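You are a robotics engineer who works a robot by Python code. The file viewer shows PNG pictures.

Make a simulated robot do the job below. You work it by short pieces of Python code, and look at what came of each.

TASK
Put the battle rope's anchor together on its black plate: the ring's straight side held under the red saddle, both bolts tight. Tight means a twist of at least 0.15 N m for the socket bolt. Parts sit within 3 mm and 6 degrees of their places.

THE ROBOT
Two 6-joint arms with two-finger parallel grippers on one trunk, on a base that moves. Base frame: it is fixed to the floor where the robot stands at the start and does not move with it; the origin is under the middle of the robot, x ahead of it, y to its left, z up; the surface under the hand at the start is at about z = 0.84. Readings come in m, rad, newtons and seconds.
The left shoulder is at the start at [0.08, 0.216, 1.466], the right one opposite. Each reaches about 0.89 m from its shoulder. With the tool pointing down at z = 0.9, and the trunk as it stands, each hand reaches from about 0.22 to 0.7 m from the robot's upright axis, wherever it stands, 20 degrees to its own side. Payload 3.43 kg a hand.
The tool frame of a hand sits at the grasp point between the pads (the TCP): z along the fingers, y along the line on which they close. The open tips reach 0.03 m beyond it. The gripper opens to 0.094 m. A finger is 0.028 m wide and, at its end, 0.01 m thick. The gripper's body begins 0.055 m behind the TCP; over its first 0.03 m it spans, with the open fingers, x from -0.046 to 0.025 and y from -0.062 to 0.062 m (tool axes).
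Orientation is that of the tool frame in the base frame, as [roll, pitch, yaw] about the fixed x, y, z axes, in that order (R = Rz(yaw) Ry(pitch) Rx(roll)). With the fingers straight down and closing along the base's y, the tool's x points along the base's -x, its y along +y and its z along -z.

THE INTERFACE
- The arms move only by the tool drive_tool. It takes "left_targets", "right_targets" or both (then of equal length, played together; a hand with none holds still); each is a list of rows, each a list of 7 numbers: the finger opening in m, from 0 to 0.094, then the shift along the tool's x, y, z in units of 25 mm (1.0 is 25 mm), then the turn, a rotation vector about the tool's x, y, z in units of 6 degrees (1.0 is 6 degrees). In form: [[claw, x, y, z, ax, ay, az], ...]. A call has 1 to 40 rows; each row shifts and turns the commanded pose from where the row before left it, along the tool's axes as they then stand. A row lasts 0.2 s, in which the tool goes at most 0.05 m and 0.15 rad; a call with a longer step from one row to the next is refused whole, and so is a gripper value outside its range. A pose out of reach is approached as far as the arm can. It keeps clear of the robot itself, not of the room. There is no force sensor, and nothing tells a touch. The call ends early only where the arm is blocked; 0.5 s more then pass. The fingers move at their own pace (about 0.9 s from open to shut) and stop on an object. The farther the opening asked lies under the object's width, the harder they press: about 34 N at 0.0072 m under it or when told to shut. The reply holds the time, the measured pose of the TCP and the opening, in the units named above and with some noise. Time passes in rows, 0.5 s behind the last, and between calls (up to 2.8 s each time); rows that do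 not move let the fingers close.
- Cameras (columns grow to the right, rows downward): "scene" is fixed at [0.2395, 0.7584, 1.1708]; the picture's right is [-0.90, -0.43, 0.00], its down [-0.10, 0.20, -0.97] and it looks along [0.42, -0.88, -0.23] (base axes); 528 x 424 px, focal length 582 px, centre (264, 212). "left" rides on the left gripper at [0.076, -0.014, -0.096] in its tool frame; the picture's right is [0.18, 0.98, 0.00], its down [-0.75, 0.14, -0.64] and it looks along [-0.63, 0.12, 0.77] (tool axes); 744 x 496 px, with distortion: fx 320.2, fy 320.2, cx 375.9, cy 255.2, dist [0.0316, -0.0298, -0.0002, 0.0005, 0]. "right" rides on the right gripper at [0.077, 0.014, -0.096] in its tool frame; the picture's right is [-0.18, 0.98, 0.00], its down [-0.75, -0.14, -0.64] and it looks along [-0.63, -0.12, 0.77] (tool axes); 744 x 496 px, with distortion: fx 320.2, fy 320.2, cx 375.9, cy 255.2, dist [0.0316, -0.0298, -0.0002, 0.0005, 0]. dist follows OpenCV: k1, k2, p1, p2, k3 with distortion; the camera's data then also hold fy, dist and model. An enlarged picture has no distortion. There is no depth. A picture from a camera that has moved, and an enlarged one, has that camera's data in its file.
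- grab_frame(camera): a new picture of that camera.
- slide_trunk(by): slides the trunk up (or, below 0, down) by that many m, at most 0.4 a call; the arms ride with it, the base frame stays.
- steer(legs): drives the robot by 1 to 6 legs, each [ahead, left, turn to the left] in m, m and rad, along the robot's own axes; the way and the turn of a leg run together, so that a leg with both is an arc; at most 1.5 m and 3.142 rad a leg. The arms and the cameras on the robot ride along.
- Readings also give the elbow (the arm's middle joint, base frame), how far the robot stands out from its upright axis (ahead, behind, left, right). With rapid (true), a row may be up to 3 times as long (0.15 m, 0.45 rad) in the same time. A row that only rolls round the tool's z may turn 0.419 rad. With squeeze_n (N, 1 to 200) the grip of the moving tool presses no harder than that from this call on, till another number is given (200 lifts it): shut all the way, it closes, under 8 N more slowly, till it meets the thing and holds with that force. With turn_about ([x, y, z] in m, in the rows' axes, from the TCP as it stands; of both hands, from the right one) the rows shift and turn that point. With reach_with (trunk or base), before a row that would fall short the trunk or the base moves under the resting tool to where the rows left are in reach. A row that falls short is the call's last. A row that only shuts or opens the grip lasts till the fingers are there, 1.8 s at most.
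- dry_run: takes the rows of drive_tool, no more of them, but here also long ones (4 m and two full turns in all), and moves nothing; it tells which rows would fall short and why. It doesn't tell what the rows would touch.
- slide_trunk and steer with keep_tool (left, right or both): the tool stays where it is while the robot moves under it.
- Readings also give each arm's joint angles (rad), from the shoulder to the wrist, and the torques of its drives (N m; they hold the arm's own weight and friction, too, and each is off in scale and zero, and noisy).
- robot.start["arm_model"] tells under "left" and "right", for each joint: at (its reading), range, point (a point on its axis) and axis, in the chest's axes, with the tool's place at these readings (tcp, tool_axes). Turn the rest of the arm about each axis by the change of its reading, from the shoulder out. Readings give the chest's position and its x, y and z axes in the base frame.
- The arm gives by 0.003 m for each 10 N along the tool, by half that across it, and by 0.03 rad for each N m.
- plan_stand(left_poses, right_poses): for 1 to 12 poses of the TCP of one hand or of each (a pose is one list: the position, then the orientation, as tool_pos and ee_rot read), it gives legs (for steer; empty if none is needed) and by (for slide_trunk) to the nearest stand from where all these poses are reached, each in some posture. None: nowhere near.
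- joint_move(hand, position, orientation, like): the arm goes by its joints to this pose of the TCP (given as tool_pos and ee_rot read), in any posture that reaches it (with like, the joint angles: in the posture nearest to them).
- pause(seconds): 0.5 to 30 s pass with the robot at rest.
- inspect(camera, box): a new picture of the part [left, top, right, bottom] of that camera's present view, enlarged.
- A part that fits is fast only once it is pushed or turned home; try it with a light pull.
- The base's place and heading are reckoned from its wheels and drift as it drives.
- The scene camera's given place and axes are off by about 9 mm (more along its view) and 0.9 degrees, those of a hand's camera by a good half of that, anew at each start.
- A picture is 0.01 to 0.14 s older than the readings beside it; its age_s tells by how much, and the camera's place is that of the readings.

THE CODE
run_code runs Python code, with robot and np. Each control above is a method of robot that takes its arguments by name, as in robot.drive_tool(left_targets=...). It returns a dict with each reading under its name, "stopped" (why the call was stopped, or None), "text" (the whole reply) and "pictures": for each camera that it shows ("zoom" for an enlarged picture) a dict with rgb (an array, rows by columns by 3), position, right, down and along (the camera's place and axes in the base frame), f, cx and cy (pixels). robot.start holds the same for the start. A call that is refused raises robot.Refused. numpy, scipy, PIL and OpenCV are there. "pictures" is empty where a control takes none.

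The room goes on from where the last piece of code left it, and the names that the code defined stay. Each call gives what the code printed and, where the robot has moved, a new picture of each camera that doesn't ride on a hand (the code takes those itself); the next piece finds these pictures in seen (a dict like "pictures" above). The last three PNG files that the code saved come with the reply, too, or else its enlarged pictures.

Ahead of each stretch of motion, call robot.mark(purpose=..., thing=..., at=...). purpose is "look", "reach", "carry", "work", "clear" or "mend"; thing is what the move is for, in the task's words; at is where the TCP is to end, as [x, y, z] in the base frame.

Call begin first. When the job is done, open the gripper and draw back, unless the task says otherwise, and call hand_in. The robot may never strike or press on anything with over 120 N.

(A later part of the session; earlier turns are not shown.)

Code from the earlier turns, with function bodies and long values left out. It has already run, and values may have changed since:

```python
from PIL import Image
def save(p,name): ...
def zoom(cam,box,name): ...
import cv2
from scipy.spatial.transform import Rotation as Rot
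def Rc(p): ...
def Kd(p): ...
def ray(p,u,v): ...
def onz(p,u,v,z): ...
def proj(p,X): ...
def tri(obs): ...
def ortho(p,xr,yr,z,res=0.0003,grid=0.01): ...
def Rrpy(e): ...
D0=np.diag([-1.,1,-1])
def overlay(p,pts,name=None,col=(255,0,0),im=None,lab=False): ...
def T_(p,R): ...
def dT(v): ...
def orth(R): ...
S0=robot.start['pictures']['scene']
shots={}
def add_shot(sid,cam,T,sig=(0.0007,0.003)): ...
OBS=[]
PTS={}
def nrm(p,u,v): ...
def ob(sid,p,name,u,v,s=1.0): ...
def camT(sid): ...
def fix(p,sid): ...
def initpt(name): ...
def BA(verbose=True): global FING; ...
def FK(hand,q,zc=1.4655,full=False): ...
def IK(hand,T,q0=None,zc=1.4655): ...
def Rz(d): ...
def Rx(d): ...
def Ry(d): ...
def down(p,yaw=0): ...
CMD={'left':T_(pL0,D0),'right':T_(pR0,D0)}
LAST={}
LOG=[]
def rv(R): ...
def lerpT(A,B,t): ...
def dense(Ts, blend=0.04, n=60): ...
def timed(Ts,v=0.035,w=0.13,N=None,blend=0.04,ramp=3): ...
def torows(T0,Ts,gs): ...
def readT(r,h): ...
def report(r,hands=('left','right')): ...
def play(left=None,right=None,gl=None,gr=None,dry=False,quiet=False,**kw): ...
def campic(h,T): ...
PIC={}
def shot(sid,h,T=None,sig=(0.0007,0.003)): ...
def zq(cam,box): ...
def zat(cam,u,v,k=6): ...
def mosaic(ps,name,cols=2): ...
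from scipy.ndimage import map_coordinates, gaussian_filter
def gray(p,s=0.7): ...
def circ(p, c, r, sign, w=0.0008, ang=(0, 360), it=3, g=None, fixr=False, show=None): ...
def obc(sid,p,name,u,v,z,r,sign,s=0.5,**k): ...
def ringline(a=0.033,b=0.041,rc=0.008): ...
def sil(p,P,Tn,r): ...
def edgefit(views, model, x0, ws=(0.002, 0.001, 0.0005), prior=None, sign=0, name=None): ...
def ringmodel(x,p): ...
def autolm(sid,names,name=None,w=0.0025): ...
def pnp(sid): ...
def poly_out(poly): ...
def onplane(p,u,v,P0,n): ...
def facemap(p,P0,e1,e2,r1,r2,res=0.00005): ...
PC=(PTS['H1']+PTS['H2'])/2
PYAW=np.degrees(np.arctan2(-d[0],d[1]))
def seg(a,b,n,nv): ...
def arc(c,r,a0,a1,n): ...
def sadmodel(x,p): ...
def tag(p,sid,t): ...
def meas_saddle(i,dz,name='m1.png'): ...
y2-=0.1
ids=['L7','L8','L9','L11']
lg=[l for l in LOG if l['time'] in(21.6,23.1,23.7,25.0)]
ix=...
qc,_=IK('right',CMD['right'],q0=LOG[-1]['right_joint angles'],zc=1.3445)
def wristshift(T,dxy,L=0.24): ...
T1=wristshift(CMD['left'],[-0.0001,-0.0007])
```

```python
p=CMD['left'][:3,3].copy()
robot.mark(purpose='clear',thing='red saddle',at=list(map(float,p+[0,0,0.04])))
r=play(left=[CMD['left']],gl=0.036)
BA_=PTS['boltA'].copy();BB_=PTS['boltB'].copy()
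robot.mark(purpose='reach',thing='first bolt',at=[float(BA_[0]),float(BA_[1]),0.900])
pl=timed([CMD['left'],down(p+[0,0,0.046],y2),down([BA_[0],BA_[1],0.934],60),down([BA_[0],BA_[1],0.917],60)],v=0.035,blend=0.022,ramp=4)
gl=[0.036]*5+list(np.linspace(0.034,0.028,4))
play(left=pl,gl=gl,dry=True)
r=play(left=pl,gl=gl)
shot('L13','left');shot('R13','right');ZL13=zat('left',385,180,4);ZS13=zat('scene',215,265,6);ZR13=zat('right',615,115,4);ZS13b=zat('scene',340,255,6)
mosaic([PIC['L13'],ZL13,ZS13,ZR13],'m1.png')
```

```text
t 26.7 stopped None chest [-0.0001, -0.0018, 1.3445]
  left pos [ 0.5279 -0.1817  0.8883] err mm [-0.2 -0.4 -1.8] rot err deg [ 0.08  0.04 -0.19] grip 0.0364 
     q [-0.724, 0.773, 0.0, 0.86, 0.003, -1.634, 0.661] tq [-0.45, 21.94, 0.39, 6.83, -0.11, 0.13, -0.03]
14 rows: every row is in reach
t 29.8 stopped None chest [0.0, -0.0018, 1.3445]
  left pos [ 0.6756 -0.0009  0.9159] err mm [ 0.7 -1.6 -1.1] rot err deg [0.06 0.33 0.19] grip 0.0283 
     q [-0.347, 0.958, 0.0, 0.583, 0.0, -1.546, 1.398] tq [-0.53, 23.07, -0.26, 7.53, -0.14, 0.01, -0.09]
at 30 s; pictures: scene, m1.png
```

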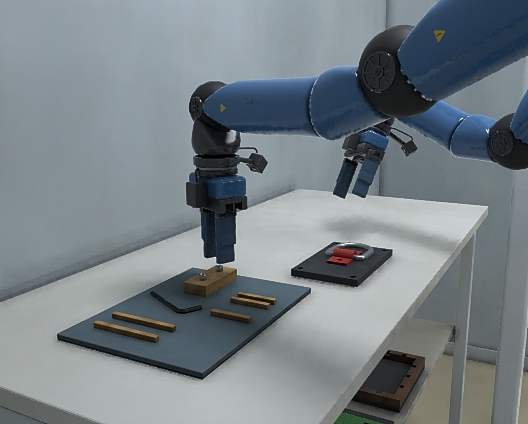

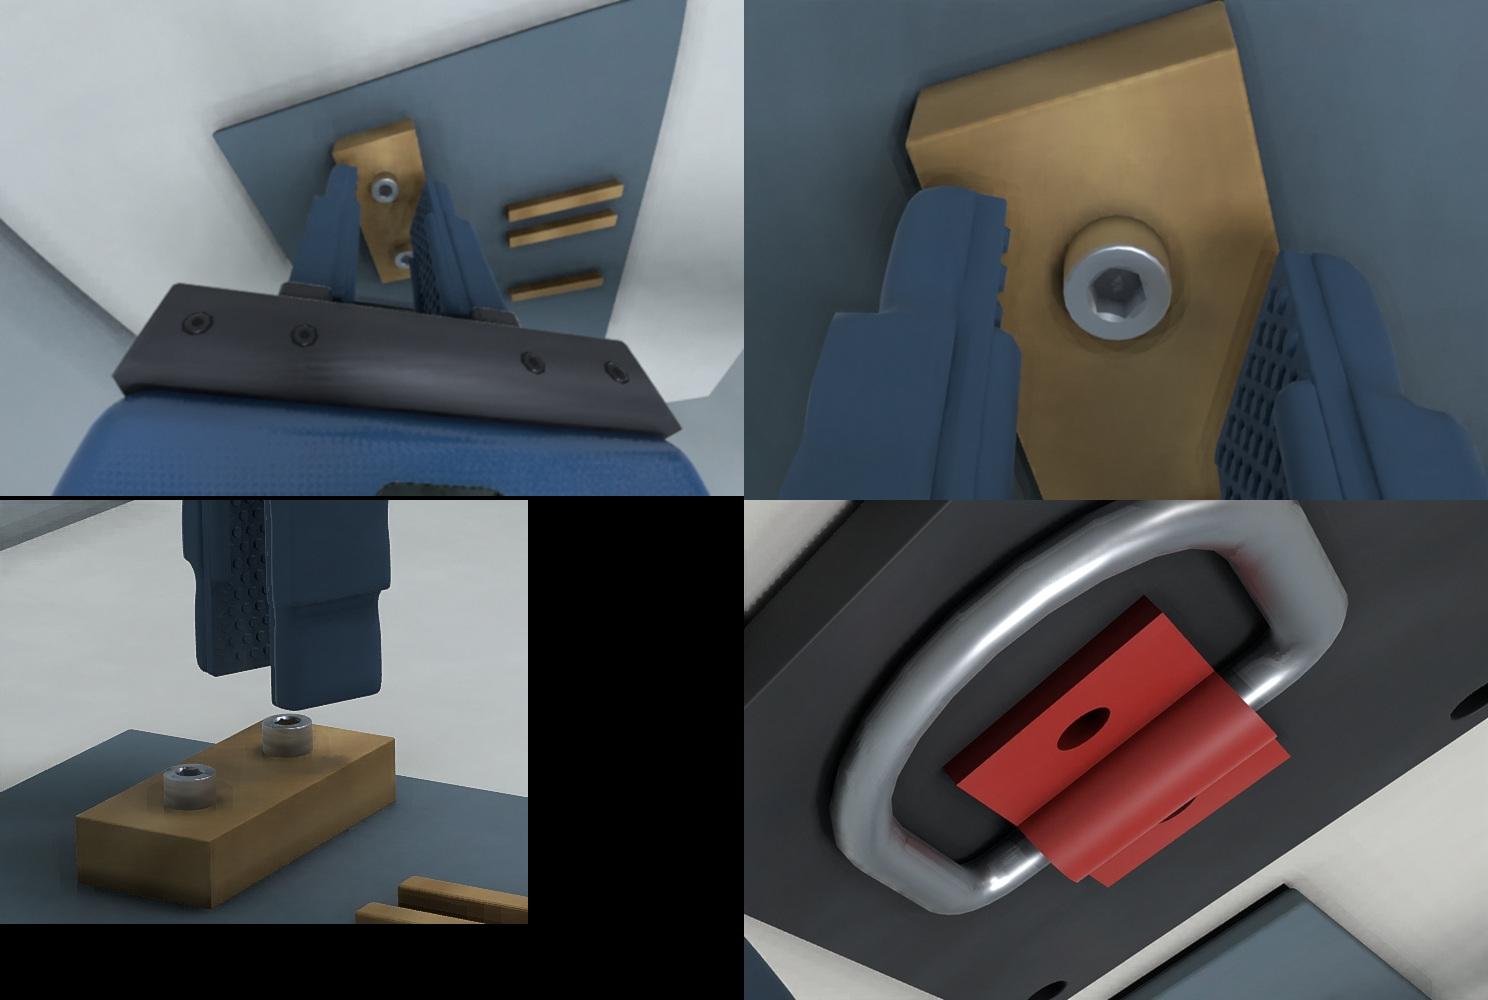

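```python
import io,contextlib
def quiet(f,*a,**k):
    with contextlib.redirect_stdout(io.StringIO()): return f(*a,**k)
quiet(autolm,'R13',['ph1','ph2','ph4'],w=0.003);pnp('R13')
xs,e=edgefit([(tag(ZS13b,'S','S'),None),(tag(ZR13,'R13','R'),None)],sadmodel,[PC[0]-.0004,PC[1]-.0004,PC[2]+0.005,0,0,np.radians(PYAW),0.018,0.039,0.005],prior=[1,1,1e-5,1e-4,1e-4,1,1e-5,1e-5,1e-5])
print('saddle off mm',np.round((xs[:3]-PC)*1e3,2),'deg',np.degrees(xs[3:6])-[0,0,PYAW],e)
obc('L13',ZL13,'boltA',1117-744,292,0.8751,0.0065,-1,s=0.8)
ob('L13',ZL13,'blk4',906-744,146,1.5);ob('L13',ZL13,'blk1',1237-744,48,1.5)
ob('S',ZS13,'blk1',395,238,1);ob('S',ZS13,'blk2',210,342,1);ob('S',ZS13,'blk3',76,317,1);ob('S',ZS13,'boltA',287,221,1);ob('S',ZS13,'boltB',189.5,271.5,1)
ob('L13',ZL13,'F:L13:1:1:0.028',1281-744,250,2.5);ob('L13',ZL13,'F:L13:1:-1:0.028',1007-744,198,2.5)
# keep the adjustment small: drop repeated right-camera shots
for s in ['R4','R5','R7','R8','R9','R10','R11','R12','L3','L6','L9','L10','L11','L12']:
    shots.pop(s,None);OBS[:]=[o for o in OBS if o[0]!=s]
BA()
print(PTS['boltA'],PTS['boltB'],PTS['H1'],PTS['H2'])
print('bolt top in tool',np.linalg.inv(shots['L13']['T'])@np.r_[PTS['boltA'],1], shots['L13']['T'][:3,3])
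```

```text
R13 tool minus commanded, mm [ 0.18 -0.08 -0.09] deg [-0.04  0.02  0.12] res [ 0.2 -0.4 -0.2  0.1  0.   0.2]
saddle off mm [-0.29 -0.28  5.  ] deg [ 0.0001  0.0001 -0.1071] 0.023484169468977883
L13 boltA [0.6752 0.002  0.8751] 6.43 0.064 [0.6705 1.8343]
rms 0.46645965596109173 FING [0.0137 0.0009 0.0299]
left [-0.0044  0.004  -0.0001  0.0041  0.0013 -0.007 ]
right [ 0.0001 -0.0018  0.0072 -0.0046 -0.0047  0.0018]
scene [0.0002 0.0093 0.0007 0.0022 0.0067 0.005 ]
L0 [ 0.0001 -0.0001 -0.0003 -0.0003 -0.0001 -0.0004]
R0 [ 0.0001 -0.0001  0.0003  0.002  -0.0002 -0.001 ]
L1 [-0.0006 -0.0001 -0.0004  0.0016 -0.0012  0.0001]
R1 [-0.0005 -0.0003  0.0001  0.0007 -0.0008 -0.0016]
L2 [-0.      0.0009 -0.0006 -0.0012  0.0019 -0.0001]
R2 [-0.      0.0001 -0.0001  0.0018 -0.0013  0.0037]
L4 [ 0.0006  0.0009 -0.0001 -0.0016  0.0019 -0.0018]
L5 [-0.0005 -0.0004 -0.0003  0.0014 -0.0009  0.0001]
L7 [ 0.0005  0.0003  0.0004  0.0001 -0.0007  0.0036]
L8 [-0.0003 -0.0002  0.0002  0.      0.0002 -0.0017]
L13 [ 0.0005 -0.0002  0.0008  0.0001  0.0002 -0.0002]
R13 [-0.0002 -0.0003  0.0001 -0.0008  0.0013 -0.0024]
[0.675  0.0009 0.8753] [0.677  0.0468 0.8753] [ 0.5287 -0.1566  0.8546] [ 0.5258 -0.2064  0.8545]
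bolt top in tool [-0.0007  0.0003  0.0408  1.    ] [0.6749 0.0002 0.9162]
at 30 s; pictures: 192_zoom.png, 193_zoom.png, 194_zoom.png
```

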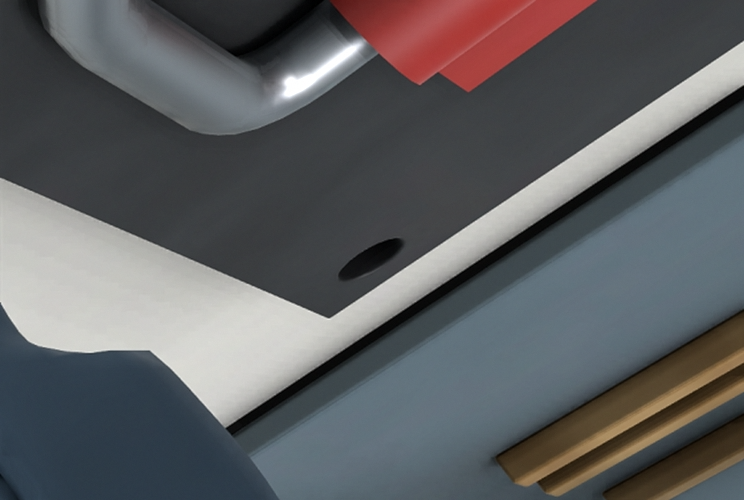

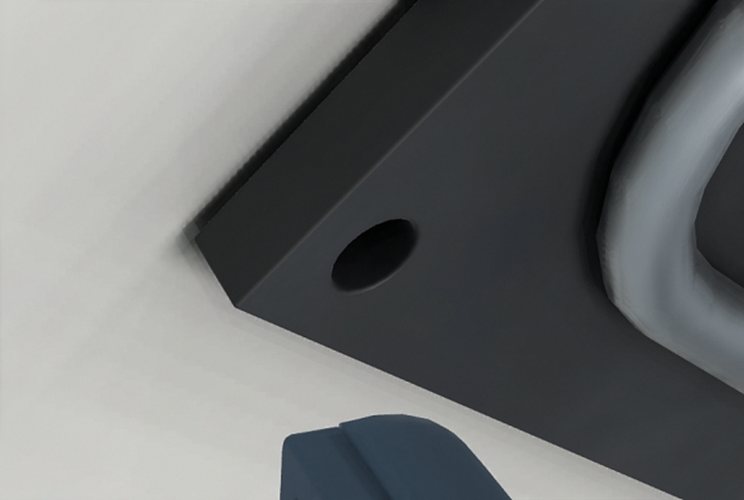

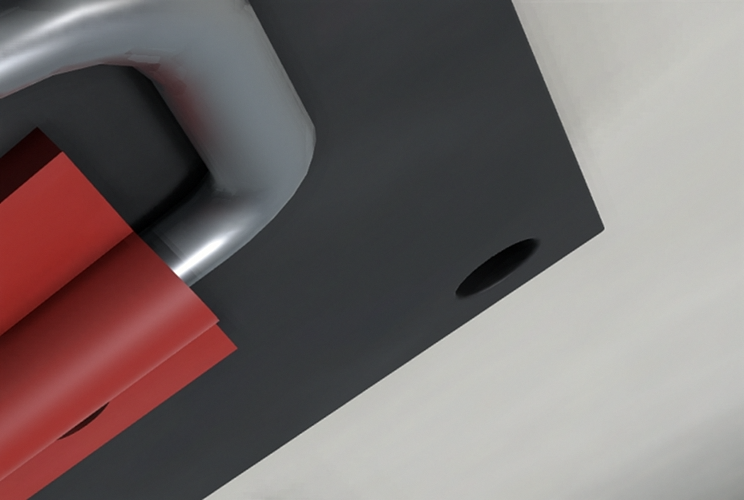

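```python
tg=np.array([0.6751,0.0011,0.9006])
pl=timed([CMD['left'],down(tg,60)],v=0.007,ramp=2);n=len(pl)
r=play(left=pl+[pl[-1]],gl=list(np.linspace(0.026,0.021,n))+[0.0])
shot('L14','left');ZL14=zat('left',385,200,5);ZS14=zat('scene',215,265,6)
mosaic([ZL14,ZS14],'m1.png')
```

```text
t 31.9 stopped None chest [-0.0001, -0.0017, 1.3445]
  left pos [0.6777 0.0006 0.9006] err mm [ 2.6 -0.5  0. ] rot err deg [ 0.32 -0.01  0.19] grip 0.0123 
     q [-0.347, 0.977, 0.0, 0.499, -0.005, -1.477, 1.398] tq [-0.3, 23.33, -0.59, 6.78, -0.11, 0.07, 0.06]
at 32 s; pictures: scene, m1.png
```

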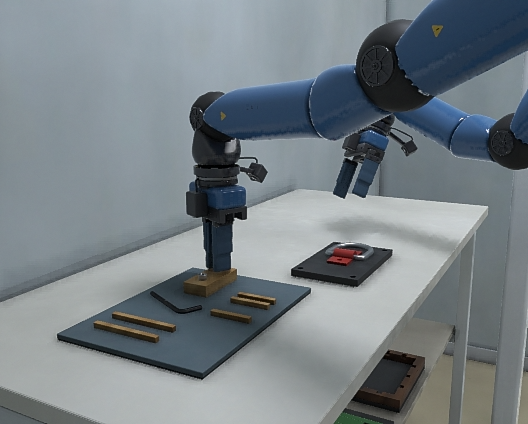

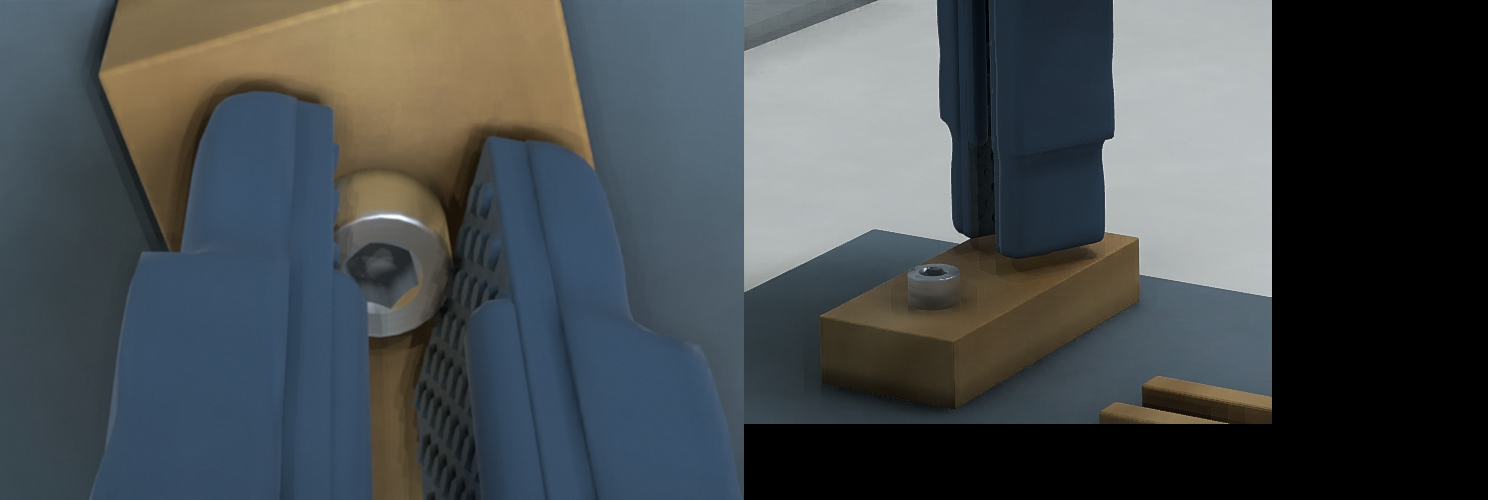

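```python
H1=PTS['H1'].copy();H2=PTS['H2'].copy()
robot.mark(purpose='carry',thing='first bolt',at=[float(H2[0]),float(H2[1]),0.903])
up=timed([CMD['left'],down(tg+[0,0,0.02],60)],v=0.008,ramp=2)[:-1]
up=[down(tg+[0,0,dz],60) for dz in(0.003,0.008,0.015)]
pl=up+timed([up[-1],down(tg+[0,0,0.044],60),down([H2[0],H2[1],0.94],122),down([H2[0],H2[1],0.915],122)],v=0.03,blend=0.018,ramp=4)
play(left=pl,dry=True)
r=play(left=pl)
shot('L15','left');shot('R15','right');ZL15=zat('left',385,185,5);ZS15=zat('scene',345,250,6);ZR15=zat('right',615,115,5)
mosaic([PIC['L15'],ZL15,ZS15,ZR15],'m1.png')
```

```text
17 rows: every row is in reach
t 35.8 stopped None chest [-0.0001, -0.0017, 1.3445]
  left pos [ 0.526  -0.2075  0.9157] err mm [ 0.2 -1.1  0.7] rot err deg [ 0.15  0.2  -0.16] grip 0.0123 
     q [-0.757, 0.841, 0.0, 0.815, 0.0, -1.658, 2.883] tq [-0.93, 23.15, 0.13, 7.13, -0.09, 0.15, 0.0]
at 36 s; pictures: scene, m1.png
```

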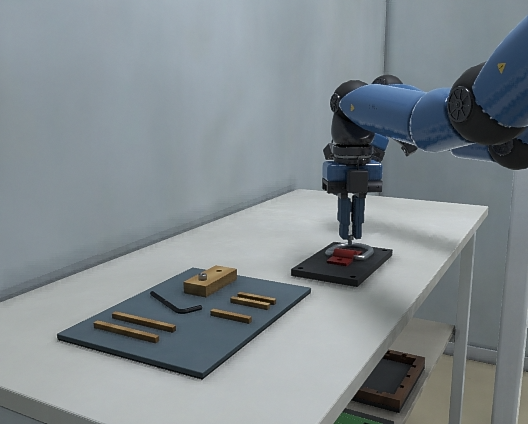

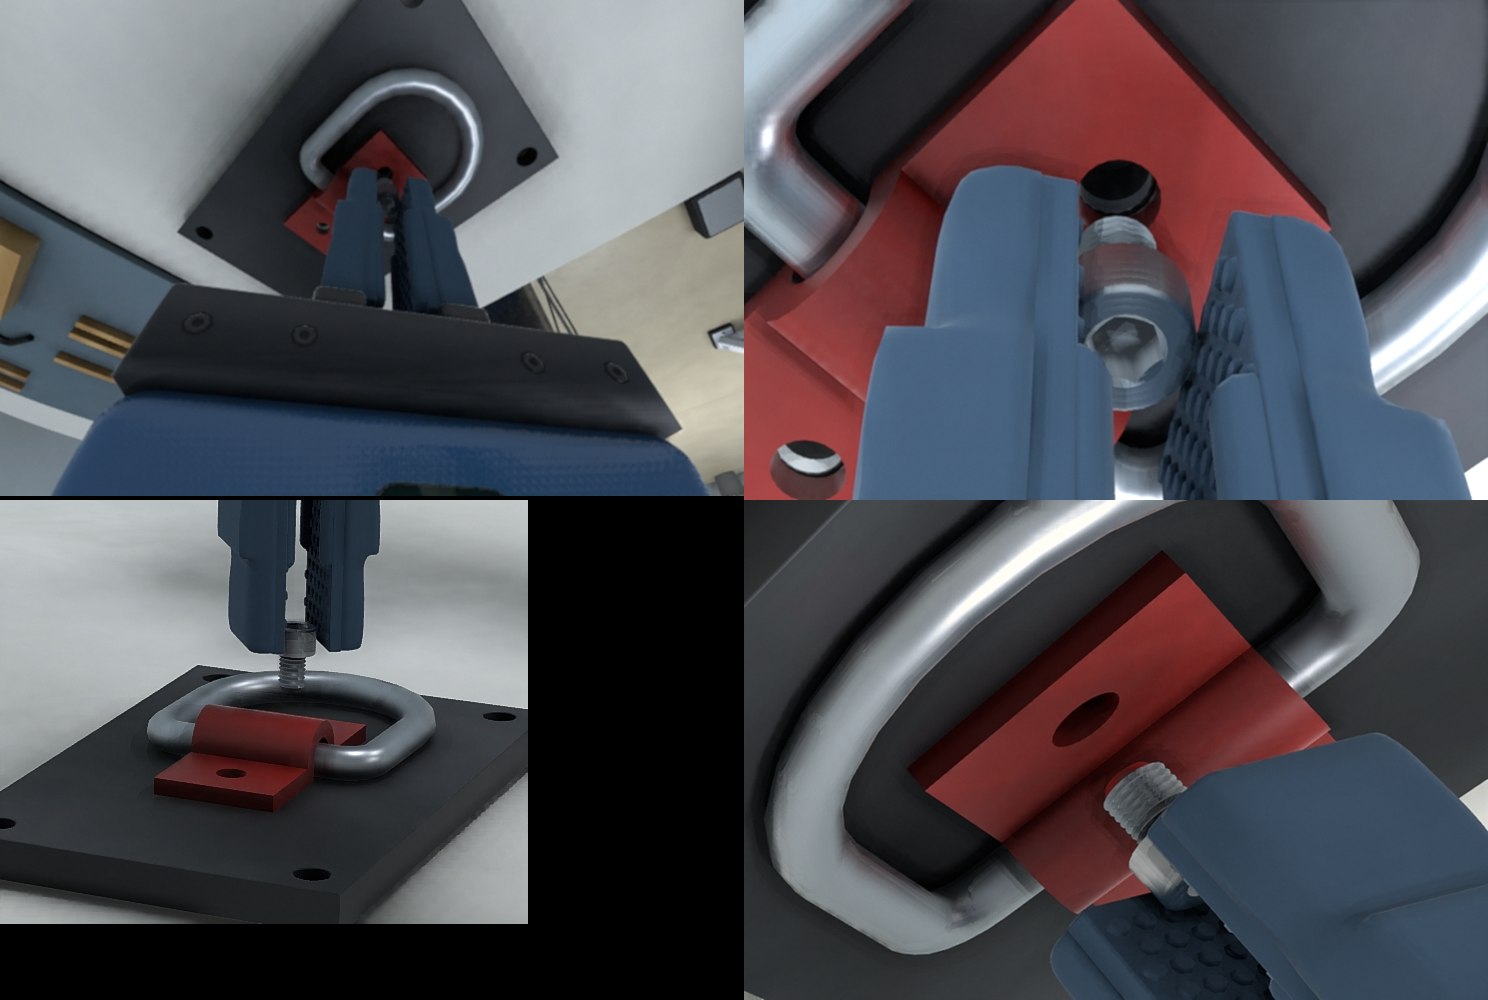

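```python
quiet(autolm,'L15',['ph1','ph2','ph3','ph4']);pnp('L15');quiet(autolm,'R15',['ph1','ph2','ph4'],w=0.003);pnp('R15')
def crop(p,X,half,k):
    u,v=proj(p,X)[0];q=dict(p);l,t=int(u-half),int(v-half)
    Mx=np.array([[k,0,-l*k+(k-1)/2],[0,k,-t*k+(k-1)/2]],float)
    q['rgb']=cv2.warpAffine(np.ascontiguousarray(p['rgb']),Mx,(int(2*half*k),int(2*half*k)),flags=cv2.INTER_CUBIC)
    q['f']=p['f']*k;q.pop('fy',None);q['cx']=p['cx']*k+Mx[0,2];q['cy']=p['cy']*k+Mx[1,2];return q
def boltmodel(x,p):
    # x: head-top centre (3), tilt (2), L
    ax=np.array([x[3],x[4],-1.]);ax/=np.linalg.norm(ax);e1=np.cross([0,1.,0],ax);e1/=np.linalg.norm(e1);e2=np.cross(ax,e1)
    th=np.linspace(0,2*np.pi,36,endpoint=False);U=np.outer(np.cos(th),e1)+np.outer(np.sin(th),e2)
    P=[x[:3]+0.0065*U,x[:3]+0.008*ax+0.0065*U,x[:3]+(0.008+x[5])*ax+0.0034*U,x[:3]+(0.0074+x[5])*ax+0.004*U]
    return np.vstack(P),np.vstack([U]*4)
def showm(ps,P,name,col=(0,255,0)):
    ims=[]
    for p in ps:
        im=p['rgb'].copy()
        for u,v in proj(p,P):
            if abs(u)<1e4 and abs(v)<1e4: cv2.circle(im,(int(round(u)),int(round(v))),1,col,-1)
        ims.append(im)
    Image.fromarray(np.hstack(ims)).save(name)
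T=shots['L15']['T'];top=(T@np.array([0,0,0.025,1]))[:3];mid=top-[0,0,0.01]
cL=crop(fix(zat('left',385,190,6),'L15'),mid,125,2);cS=crop(fix(ZS15,'S'),mid,50,5);cR=crop(fix(zat('right',635,125,6),'R15'),mid,125,2)
Image.fromarray(np.hstack([c['rgb'] for c in(cL,cS,cR)])).save('m1.png')
showm([cL,cS,cR],boltmodel(np.r_[top,0,0,0.010],None)[0],'m2.png')
```

```text
L15 tool minus commanded, mm [-0.34  0.05  1.37] deg [-0.02  0.05 -0.17] res [-0.2 -0.   0.2  0.2]
R15 tool minus commanded, mm [ 0.25 -0.11  0.11] deg [-0.05  0.02  0.18] res [ 0.1 -0.4 -0.2  0.3  0.1  0.1]
at 36 s; pictures: m1.png, m2.png
```

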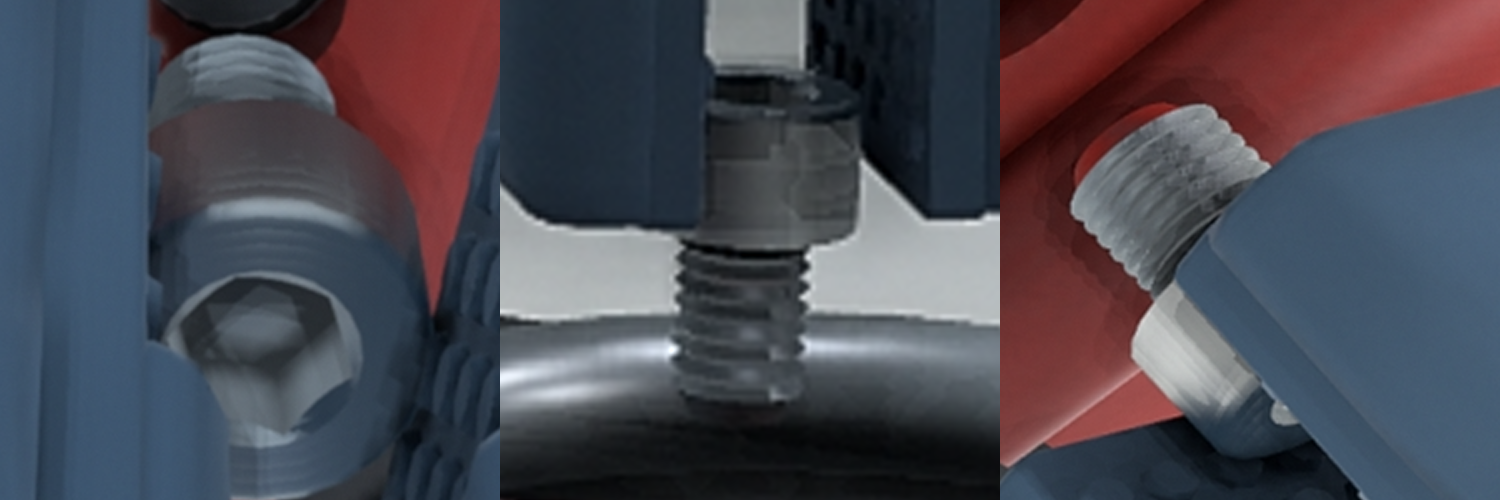

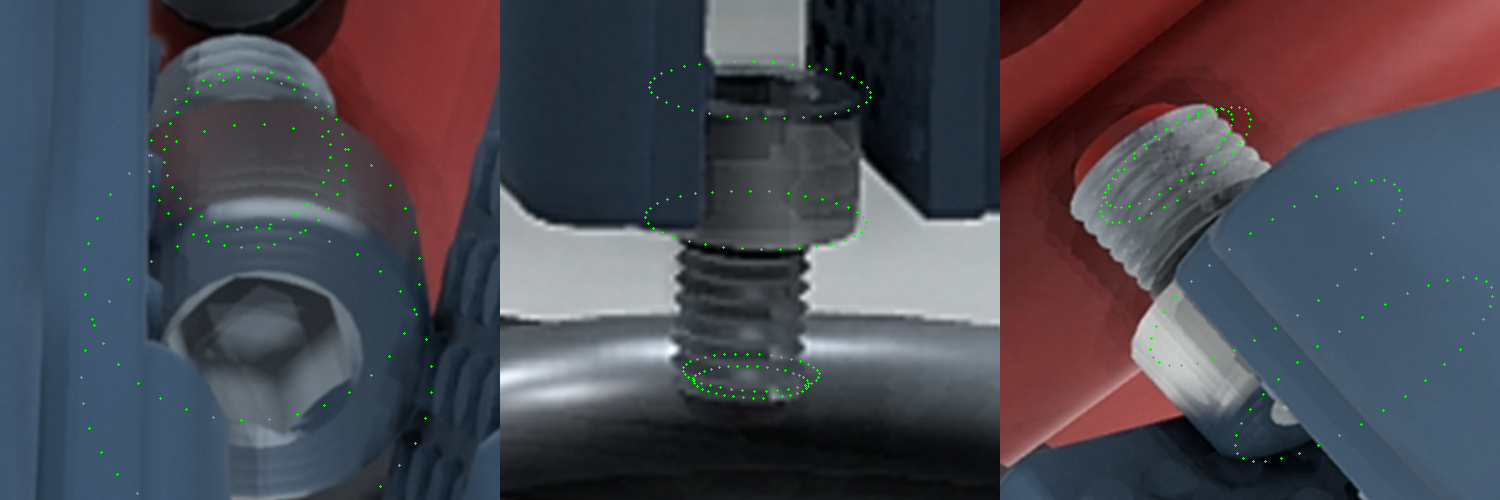

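```python
PC=(H1+H2)/2;RP=Rz(PYAW)
def platepts():
    a,b=0.058,0.095;E=[seg([-a+.002,s*b,0],[a-.002,s*b,0],25,[0,s,0]) for s in(-1,1)]+[seg([s*a,-b+.002,0],[s*a,b-.002,0],35,[s,0,0]) for s in(-1,1)]
    return E
print([np.round(RP.T@(PTS[n]-PC)*1e3,2) for n in('pc1','pc2','pc4','ph1','ph2','ph3','ph4','H1','H2')])
PTS['pc3']=PTS['pc2']+PTS['pc4']-PTS['pc1']
za=zat('left',190,228,6);zb=zat('left',545,160,6);zc_=zat('left',315,222,6)
showm([fix(za,'L15'),fix(zb,'L15')],np.array([PTS['pc1'],PTS['pc3']]),'m1.png',(255,0,0))
save(zc_,'m2.png')
```

```text
[array([57.77, 94.98, -0.23]), array([ 57.82, -94.65,  -0.23]), array([-57.98,  94.2 ,  -0.13]), array([45.85, 82.99, -0.13]), array([ 46.01, -82.92,  -0.17]), array([-46.04, -82.9 ,  -0.22]), array([-46.05,  82.92,  -0.12]), array([-0.03, 24.93,  0.01]), array([  0.03, -24.93,  -0.01])]
at 36 s; pictures: m1.png, m2.png
```

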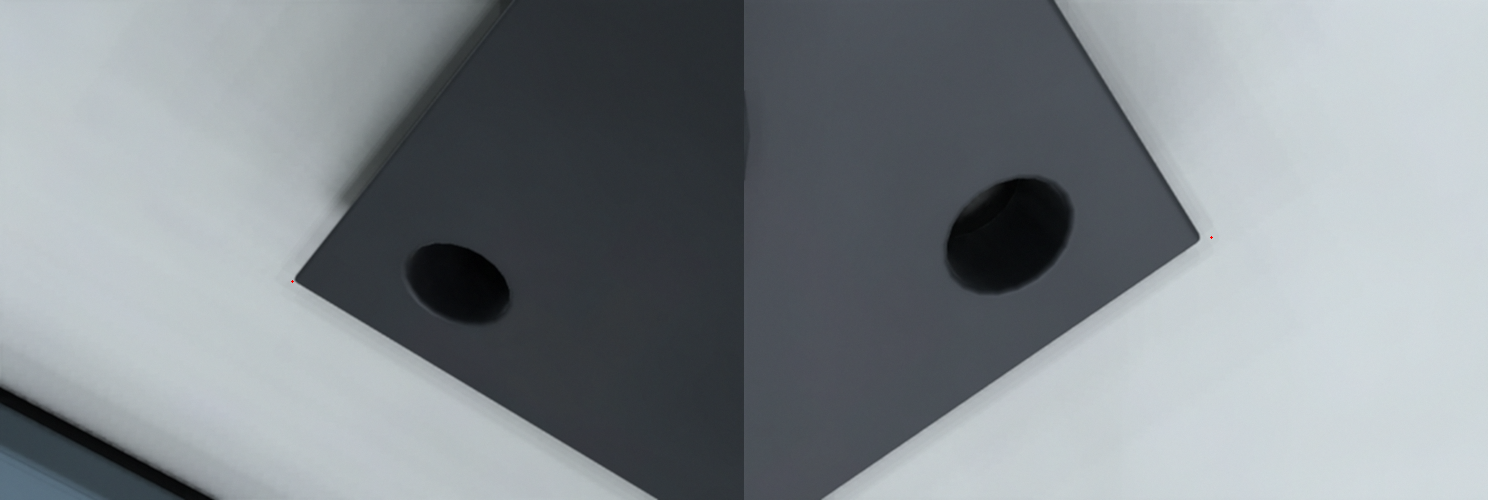

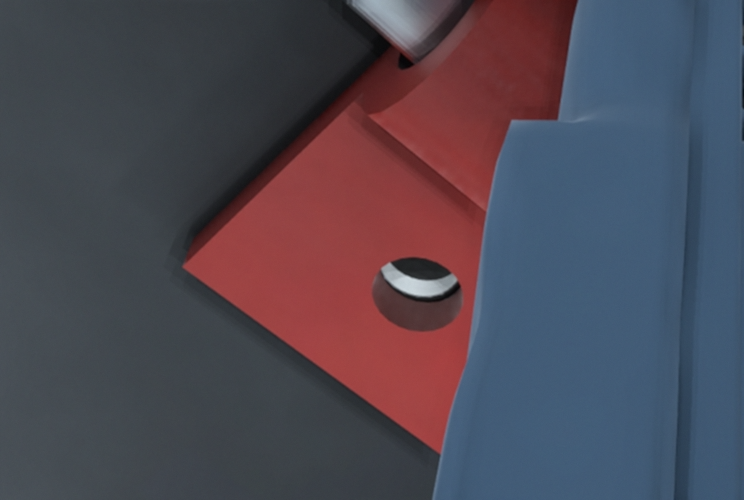

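```python
def red(p,s=0.8): a=p['rgb'].astype(float);return gaussian_filter(a[...,0]-0.5*(a[...,1]+a[...,2]),s)
xs,e=edgefit([(tag(ZS15,'S','S'),None),(tag(zat('right',615,115,4),'R15','R'),None)],sadmodel,[PC[0]-.0003,PC[1]-.0003,PC[2]+0.005,0,0,np.radians(PYAW),0.018,0.039,0.005],prior=[1,1,1e-5,1e-4,1e-4,1,1e-5,1e-5,1e-5])
print('saddle off mm',np.round((xs[:3]-PC)*1e3,2),'deg',np.degrees(xs[3:6])-[0,0,PYAW],e)
def setsad(xs):
    R=Rot.from_euler('xyz',xs[3:6]).as_matrix();PTS['S1']=xs[:3]+R@[0,.025,0];PTS['S2']=xs[:3]+R@[0,-.025,0]
setsad(xs)
def sadhole(sid,n,ang=(0,360),show=None):
    h=shots[sid]['cam'];u,v=proj(fix(PIC[sid],sid),PTS[n])[0];z=zat(h,u,v,6);q=fix(z,sid);im=z['rgb'].copy()
    c,rr,e=circ(q,PTS[n],0.0044,1,w=0.0012,g=red(z),ang=ang,fixr=True,show=im)
    print(sid,n,np.round((c-PTS[n])*1e3,2),round(e*1e3,3));ob(sid,z,n,*proj(q,c)[0],1.0);return im
im1=sadhole('L15','S1',ang=(-90,90));im2=sadhole('L15','S2',ang=(-150,30));pnp('L15')
def boltsil(x,p):
    ax=np.array([x[3],x[4],-1.]);ax/=np.linalg.norm(ax);L=x[5];c=x[:3]
    v=c-p['position'];n=np.cross(v,ax);n/=np.linalg.norm(n);m=np.cross(ax,n);m*=-np.sign(m@v)   # m: towards the camera
    if (n@p['right'])<0: n=-n
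    P=[];N=[]
    def line(r,s,d0,d1,k):
        for d in np.linspace(d0,d1,k): P.append(c+d*ax+s*r*n);N.append(s*n)
    def rim(r,d,a0,a1,k):
        for a in np.radians(np.linspace(a0,a1,k)): u=np.cos(a)*m+np.sin(a)*n;P.append(c+d*ax+r*u);N.append(u)
    for f,*a in p['parts']:
        a=[(L+0.008+t[1] if isinstance(t,tuple) else t) for t in a]
        (line if f=='l' else rim)(*a)
    return np.array(P),np.array(N)
cL=crop(fix(zat('left',385,190,6),'L15'),mid,125,2)
cL['parts']=[('r',0.0065,0.008,-30,75,14),('l',0.0065,1,0.001,0.007,6),('r',0.0065,0.0003,95,185,10),('r',0.004,('t',-0.0006),-55,70,14)]
cS['parts']=[('l',0.0065,1,0.001,0.007,8),('r',0.0065,0.008,-25,70,10),('l',0.0038,1,0.009,0.017,12),('l',0.0038,-1,0.009,0.017,12),('r',0.0065,0,150,200,6),('r',0.004,('t',-0.0006),-40,40,6)]
cR['parts']=[('l',0.0038,1,0.012,0.017,10),('l',0.0038,-1,0.010,0.017,12),('l',0.0065,-1,0.001,0.007,10),('r',0.004,('t',-0.0006),-70,70,14)]
x0=np.r_[top+[0.0006,-0.0008,-0.0004],0,0,0.0105]
xb,e=edgefit([(cL,None),(cS,None),(cR,None)],boltsil,x0,ws=(0.001,0.0006,0.0004),prior=[1,1,1,.05,.05,1])
showm([cL,cS,cR],boltmodel(xb,None)[0],'m2.png');mosaic([im1,im2],'m1.png')
def tipof(xb): ax=np.array([xb[3],xb[4],-1.]);return xb[:3]+ax/np.linalg.norm(ax)*(0.008+xb[5])
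Ti=np.linalg.inv(shots['L15']['T'])
print(xb,e,'tilt deg',np.degrees(xb[3:5]),'top in tool',(Ti@np.r_[xb[:3],1])[:3]*1e3,'tip in tool',(Ti@np.r_[tipof(xb),1])[:3]*1e3,'tip - H2',(tipof(xb)-H2)*1e3)
```

```text
saddle off mm [-0.29 -0.32  5.  ] deg [ 0.0003 -0.0001 -0.1734] 0.024553847998177315
L15 S1 [-0.01  0.12  0.  ] 0.016
L15 S2 [0.12 0.12 0.  ] 0.016
L15 tool minus commanded, mm [-0.51 -0.08  1.27] deg [ 0.05 -0.01 -0.23] res [-0.3  0.2  0.   0.1 -0.3 -0.4  0.5  0.2]
[ 0.526  -0.2073  0.891   0.0202  0.0202  0.0106] 0.08031586045713775 tilt deg [1.1602 1.1574] top in tool [ 1.0789 -0.1501 25.3026] tip in tool [ 0.9692 -0.6579 43.9193] tip - H2 [ 0.5714 -0.5262 17.819 ]
at 36 s; pictures: m2.png, m1.png
```

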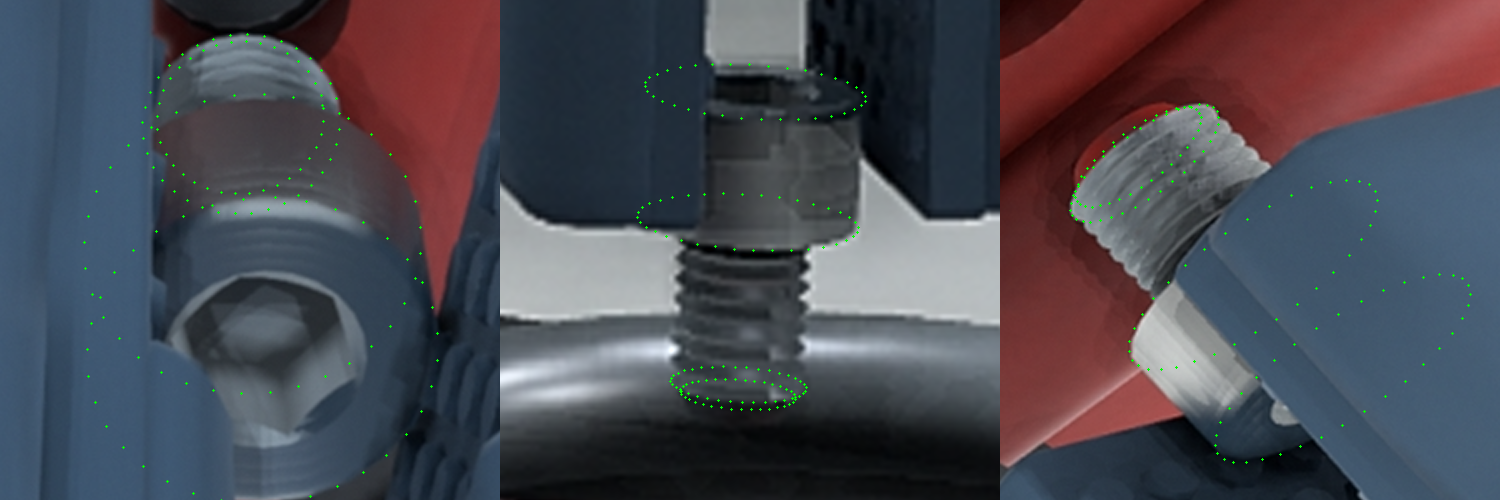

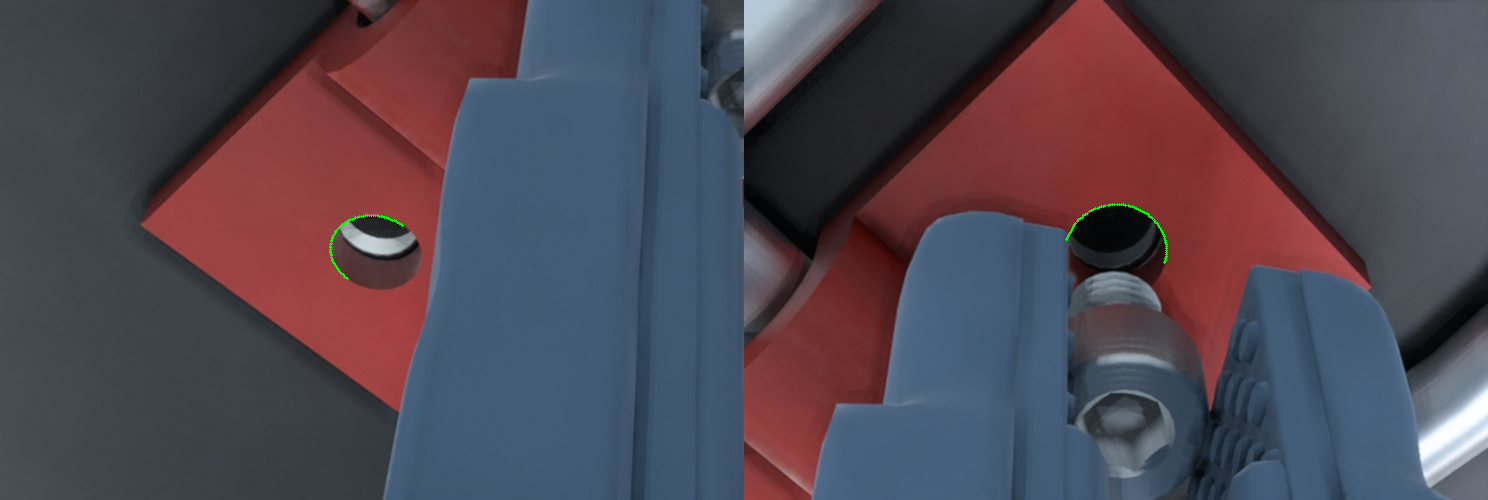

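```python
TIP=(Ti@np.r_[tipof(xb),1])[:3];TOP=(Ti@np.r_[xb[:3],1])[:3]
YB=90+PYAW
def tipT(p,yaw,tip): R=Rz(yaw)@D0;return T_(np.array(p)-R@tip,R)
aim=PTS['S2']*0.7+H2*0.3;aim[2]=PTS['S2'][2]
T1=tipT(aim+[0.00025,0.00015,0.0022],YB,TIP)
pl=timed([CMD['left'],T1],v=0.004,w=0.13,ramp=2.5)
r=play(left=pl+[pl[-1]])
def meas_bolt(i,hole,names=('ph1','ph2','ph3','ph4'),name='m1.png'):
    shot(f'L{i}','left');shot(f'R{i}','right')
    quiet(autolm,f'L{i}',names);quiet(autolm,f'R{i}',['ph1','ph2','ph4'],w=0.003)
    pnp(f'L{i}');quiet(pnp,f'R{i}')
    T=shots[f'L{i}']['T'];tip=(T@np.r_[TIP,1])[:3];top=(T@np.r_[TOP,1])[:3];mid=(tip+top)/2
    print('tip - thread',np.round((tip-PTS['H'+hole])*1e3,2),'tip - saddle hole',np.round((tip-PTS['S'+hole])*1e3,2))
    cs=[]
    for cam,sid,half,k in(('left',f'L{i}',125,2),('scene','S',62.5,4),('right',f'R{i}',125,2)):
        base=fix(S0 if cam=='scene' else PIC[sid],sid);cs.append(crop(fix(zat(cam,*proj(base,mid)[0],6),sid),mid-[0,0,0.003],half,k))
    ax=tip-top;xb=np.r_[top,ax[:2]/-ax[2],np.linalg.norm(ax)-0.008]
    th=np.linspace(0,2*np.pi,24,endpoint=False)
    showm(cs,boltmodel(xb,None)[0][::2],name)
    return cs,xb
cs,xb=meas_bolt(16,'2');save(PIC['L16'],'m2.png')
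```

```text
t 37.5 stopped None chest [-0.0001, -0.0016, 1.3445]
  left pos [ 0.5268 -0.2058  0.9055] err mm [ 1.6 -0.3 -0.2] rot err deg [-0.12 -0.08  0.18] grip 0.0123 
     q [-0.756, 0.838, 0.0, 0.791, 0.002, -1.623, 2.271] tq [-0.29, 23.38, 0.41, 6.9, 0.03, 0.1, 0.06]
L16 tool minus commanded, mm [ 0.97 -0.3   0.53] deg [-0.05 -0.04  0.09] res [-0.2  0.   0.1 -0. ]
tip - thread [ 0.98 -0.45  7.74] tip - saddle hole [ 1.38 -0.07  2.73]
at 38 s; pictures: scene, m1.png, m2.png
```

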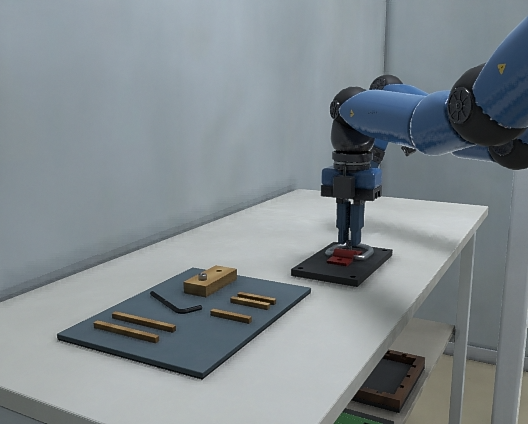

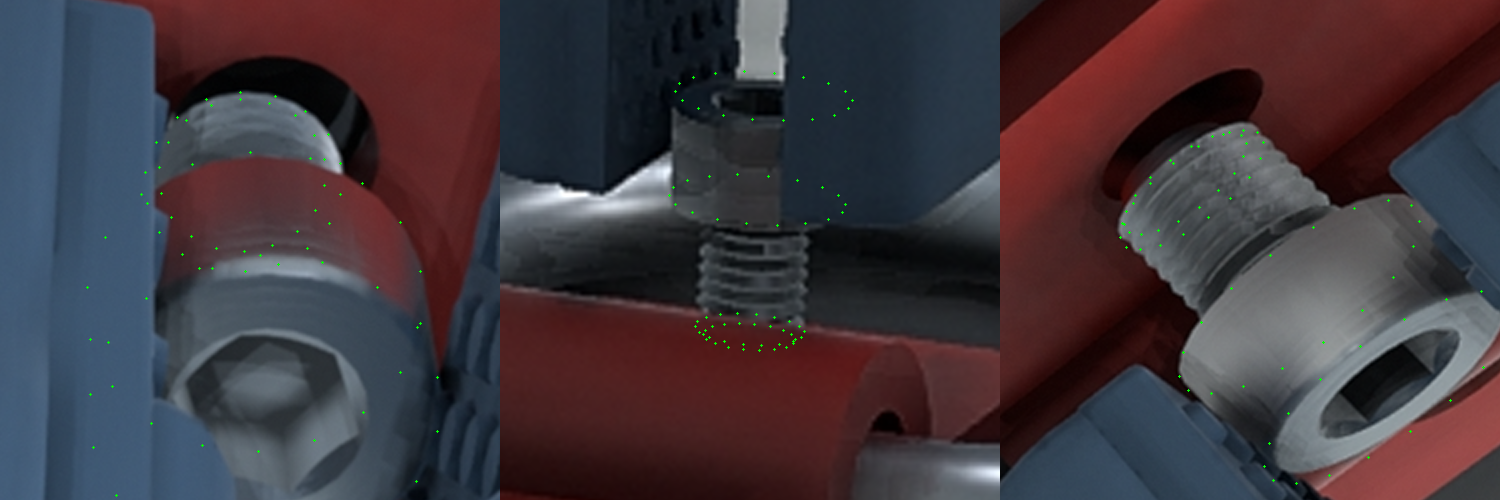

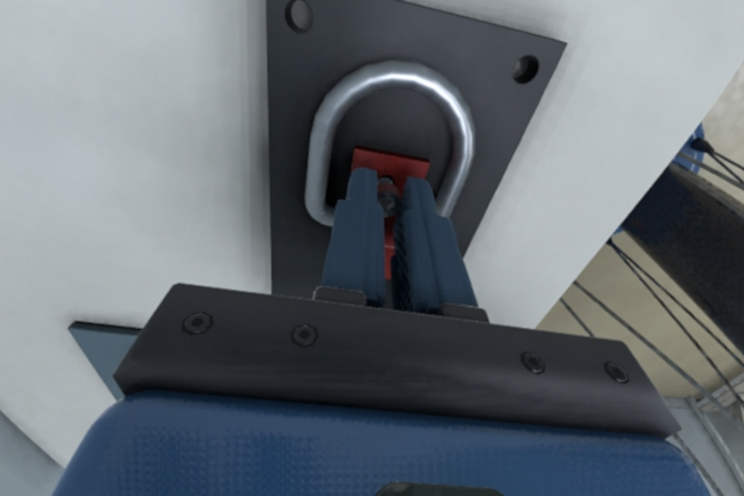

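```python
def shifted(h,d): T=CMD[h].copy();T[:3,3]+=np.array(d)*1e-3;return T
r=play(left=[shifted('left',[-0.76,0.51,0]),shifted('left',[-0.78,0.49,-0.8]),shifted('left',[-0.80,0.47,-1.6]),shifted('left',[-0.82,0.45,-2.2]),shifted('left',[-0.82,0.45,-2.2])])
cs,xb=meas_bolt(17,'2')
```

```text
t 38.6 stopped None chest [0.0, -0.0017, 1.3445]
  left pos [ 0.5269 -0.2047  0.9033] err mm [ 2.5  0.4 -0.2] rot err deg [-0.23 -0.08  0.24] grip 0.0123 
     q [-0.756, 0.829, 0.0, 0.799, 0.002, -1.625, 2.271] tq [0.29, 22.59, -0.02, 7.13, 0.0, 0.04, -0.09]
L17 tool minus commanded, mm [0.76 0.07 0.82] deg [-0.04 -0.04  0.17] res [-0.2  0.1  0.2 -0.1]
tip - thread [-0.06  0.37  5.84] tip - saddle hole [0.34 0.76 0.83]
at 39 s; pictures: scene, m1.png
```

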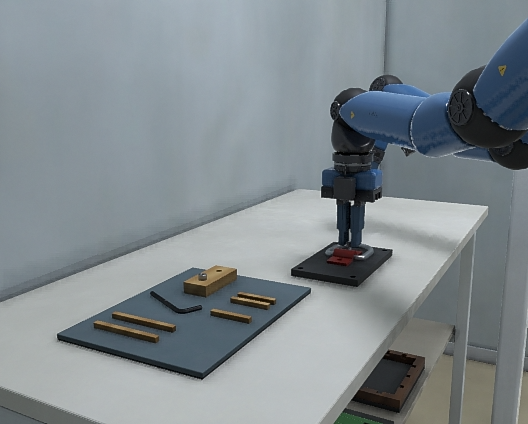

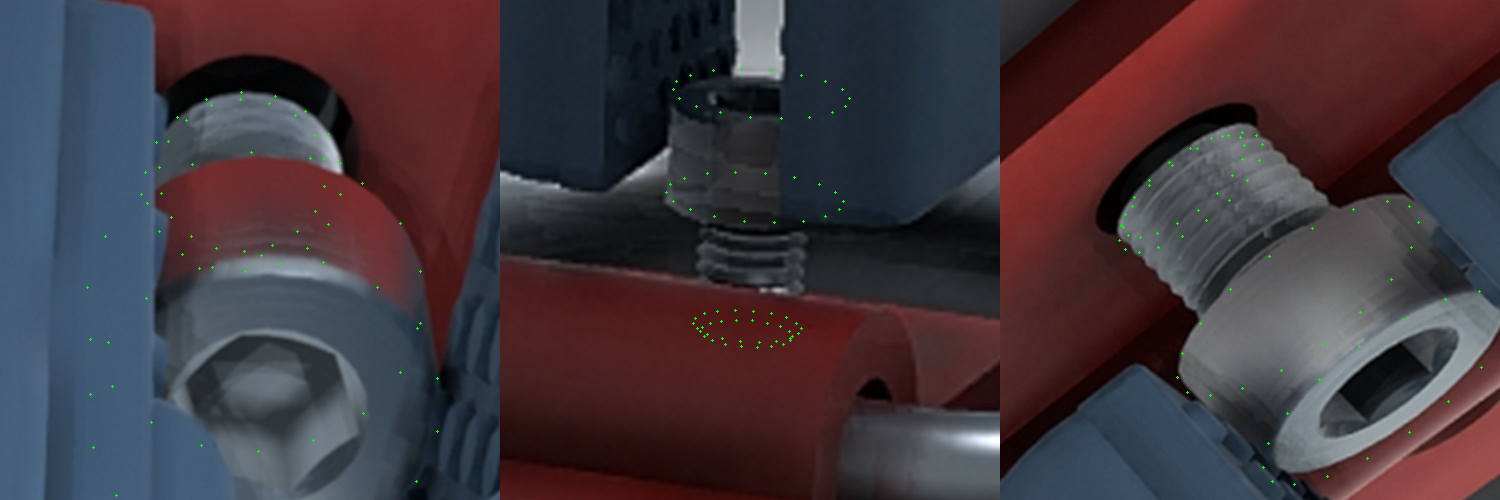

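```python
r=play(left=[shifted('left',[-0.1,-0.4,-0.3]),shifted('left',[-0.1,-0.4,-1.2]),shifted('left',[-0.1,-0.4,-2.4]),shifted('left',[-0.1,-0.4,-3.6]),shifted('left',[-0.1,-0.4,-4.6]),shifted('left',[-0.1,-0.4,-5.2])])
cs,xb=meas_bolt(18,'2')
```

```text
t 40.2 stopped None chest [0.0003, -0.0011, 1.3434]
  left pos [ 0.5258 -0.2068  0.898 ] err mm [ 1.5 -1.3 -0.3] rot err deg [-0.24 -0.14  0.24] grip 0.0122 
     q [-0.757, 0.831, 0.0, 0.782, 0.0, -1.607, 2.274] tq [-2.93, 20.63, -0.38, 6.67, 0.59, -0.35, 0.05]
L18 tool minus commanded, mm [ 1.56 -0.53  1.34] deg [-0.09 -0.06  0.38] res [-0.3  0.2  0.2 -0.2]
tip - thread [ 0.67 -0.66  1.16] tip - saddle hole [ 1.06 -0.27 -3.85]
at 40 s; pictures: scene, m1.png
```

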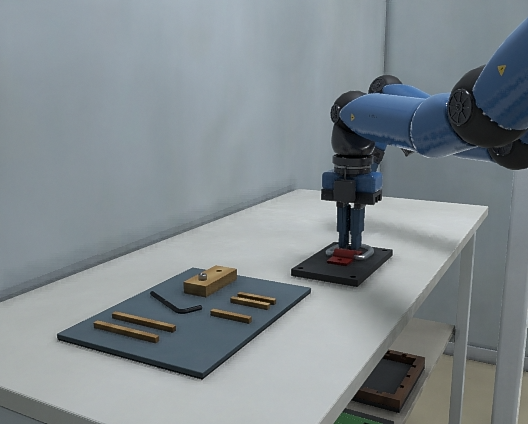

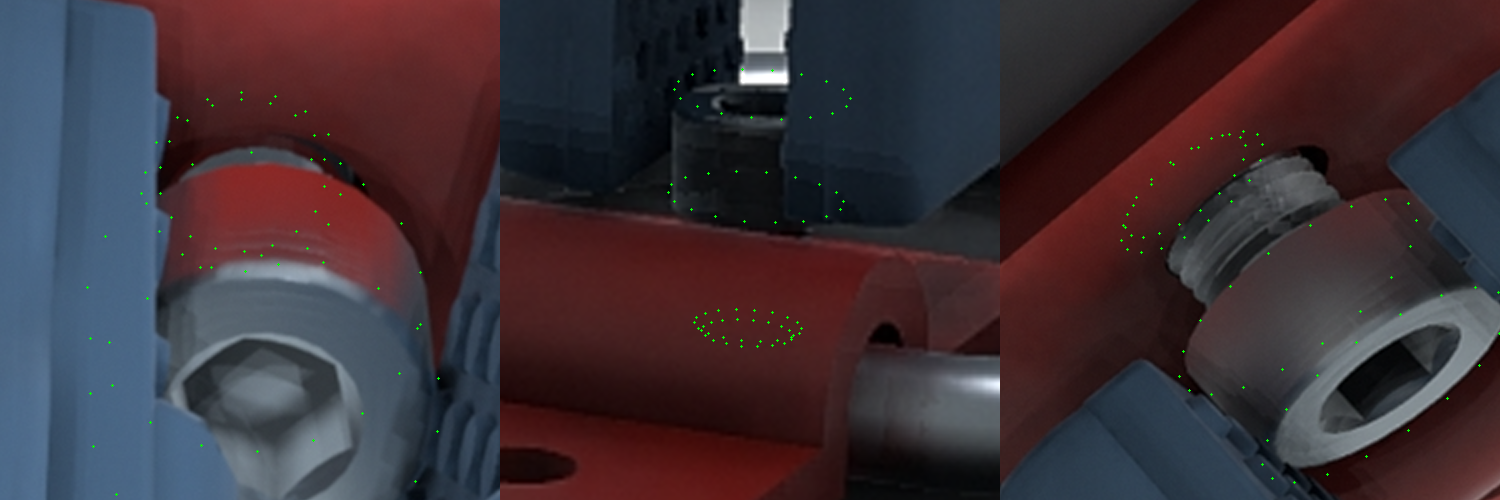

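```python
def headfit(views,x0,name='m1.png',L=0.012,prior=[1,1,1,.03,.03,1e-6]):
    xb,e=edgefit(views,boltsil,np.r_[x0[:5],L],ws=(0.0008,0.0005,0.0003),prior=prior)
    showm([v[0] for v in views],boltmodel(xb,None)[0][:72],name);return xb,e
cL,cS,cR=cs
cL['parts']=[('r',0.0065,0.0078,-30,75,14),('l',0.0065,1,0.001,0.007,6),('r',0.0062,0.0,-30,80,12)]
cS['parts']=[('l',0.0065,-1,0.001,0.006,8),('r',0.0062,0,170,280,8)]
cR['parts']=[('r',0.0065,0.0078,-75,75,18),('l',0.0065,-1,0.005,0.0075,4),('l',0.0065,1,0.006,0.0075,3),('r',0.0062,0,-80,80,18),('r',0.0063,0,110,260,18)]
xb2,e=headfit([(cL,None),(cS,None),(cR,None)],xb)
print('top-H2',(xb2[:3]-H2)*1e3,'tilt',np.degrees(xb2[3:5]),'tip-H2',(tipof(xb2)-H2)*1e3,e)
def sadpose(sidR,name=None):
    xs,e=edgefit([(tag(zat('scene',345,250,6),'S','S'),None),(tag(zat('right',615,115,4),sidR,'R'),None)],sadmodel,[PC[0],PC[1],PC[2]+0.005,0,0,np.radians(PYAW),0.018,0.039,0.005],prior=[1,1,1e-5,1e-4,1e-4,1,1e-5,1e-5,1e-5],name=name)
    setsad(xs);print('saddle off mm',np.round((xs[:3]-PC)*1e3,2),'yaw',np.degrees(xs[5])-PYAW,'holes',np.round((PTS['S1']-H1)*1e3,2),np.round((PTS['S2']-H2)*1e3,2),e)
sadpose('R18','m2.png')
```

```text
top-H2 [-0.0036 -0.026  19.2036] tilt [ 0.1677 -0.6657] tip-H2 [ 0.0549 -0.2583 -0.795 ] 0.06554544325231264
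saddle off mm [-0.46 -0.33  5.01] yaw -0.12314331973840575 holes [-0.37 -0.26  5.  ] [-0.54 -0.39  5.03] 0.029766686035909463
at 40 s; pictures: m1.png, m2.png
```

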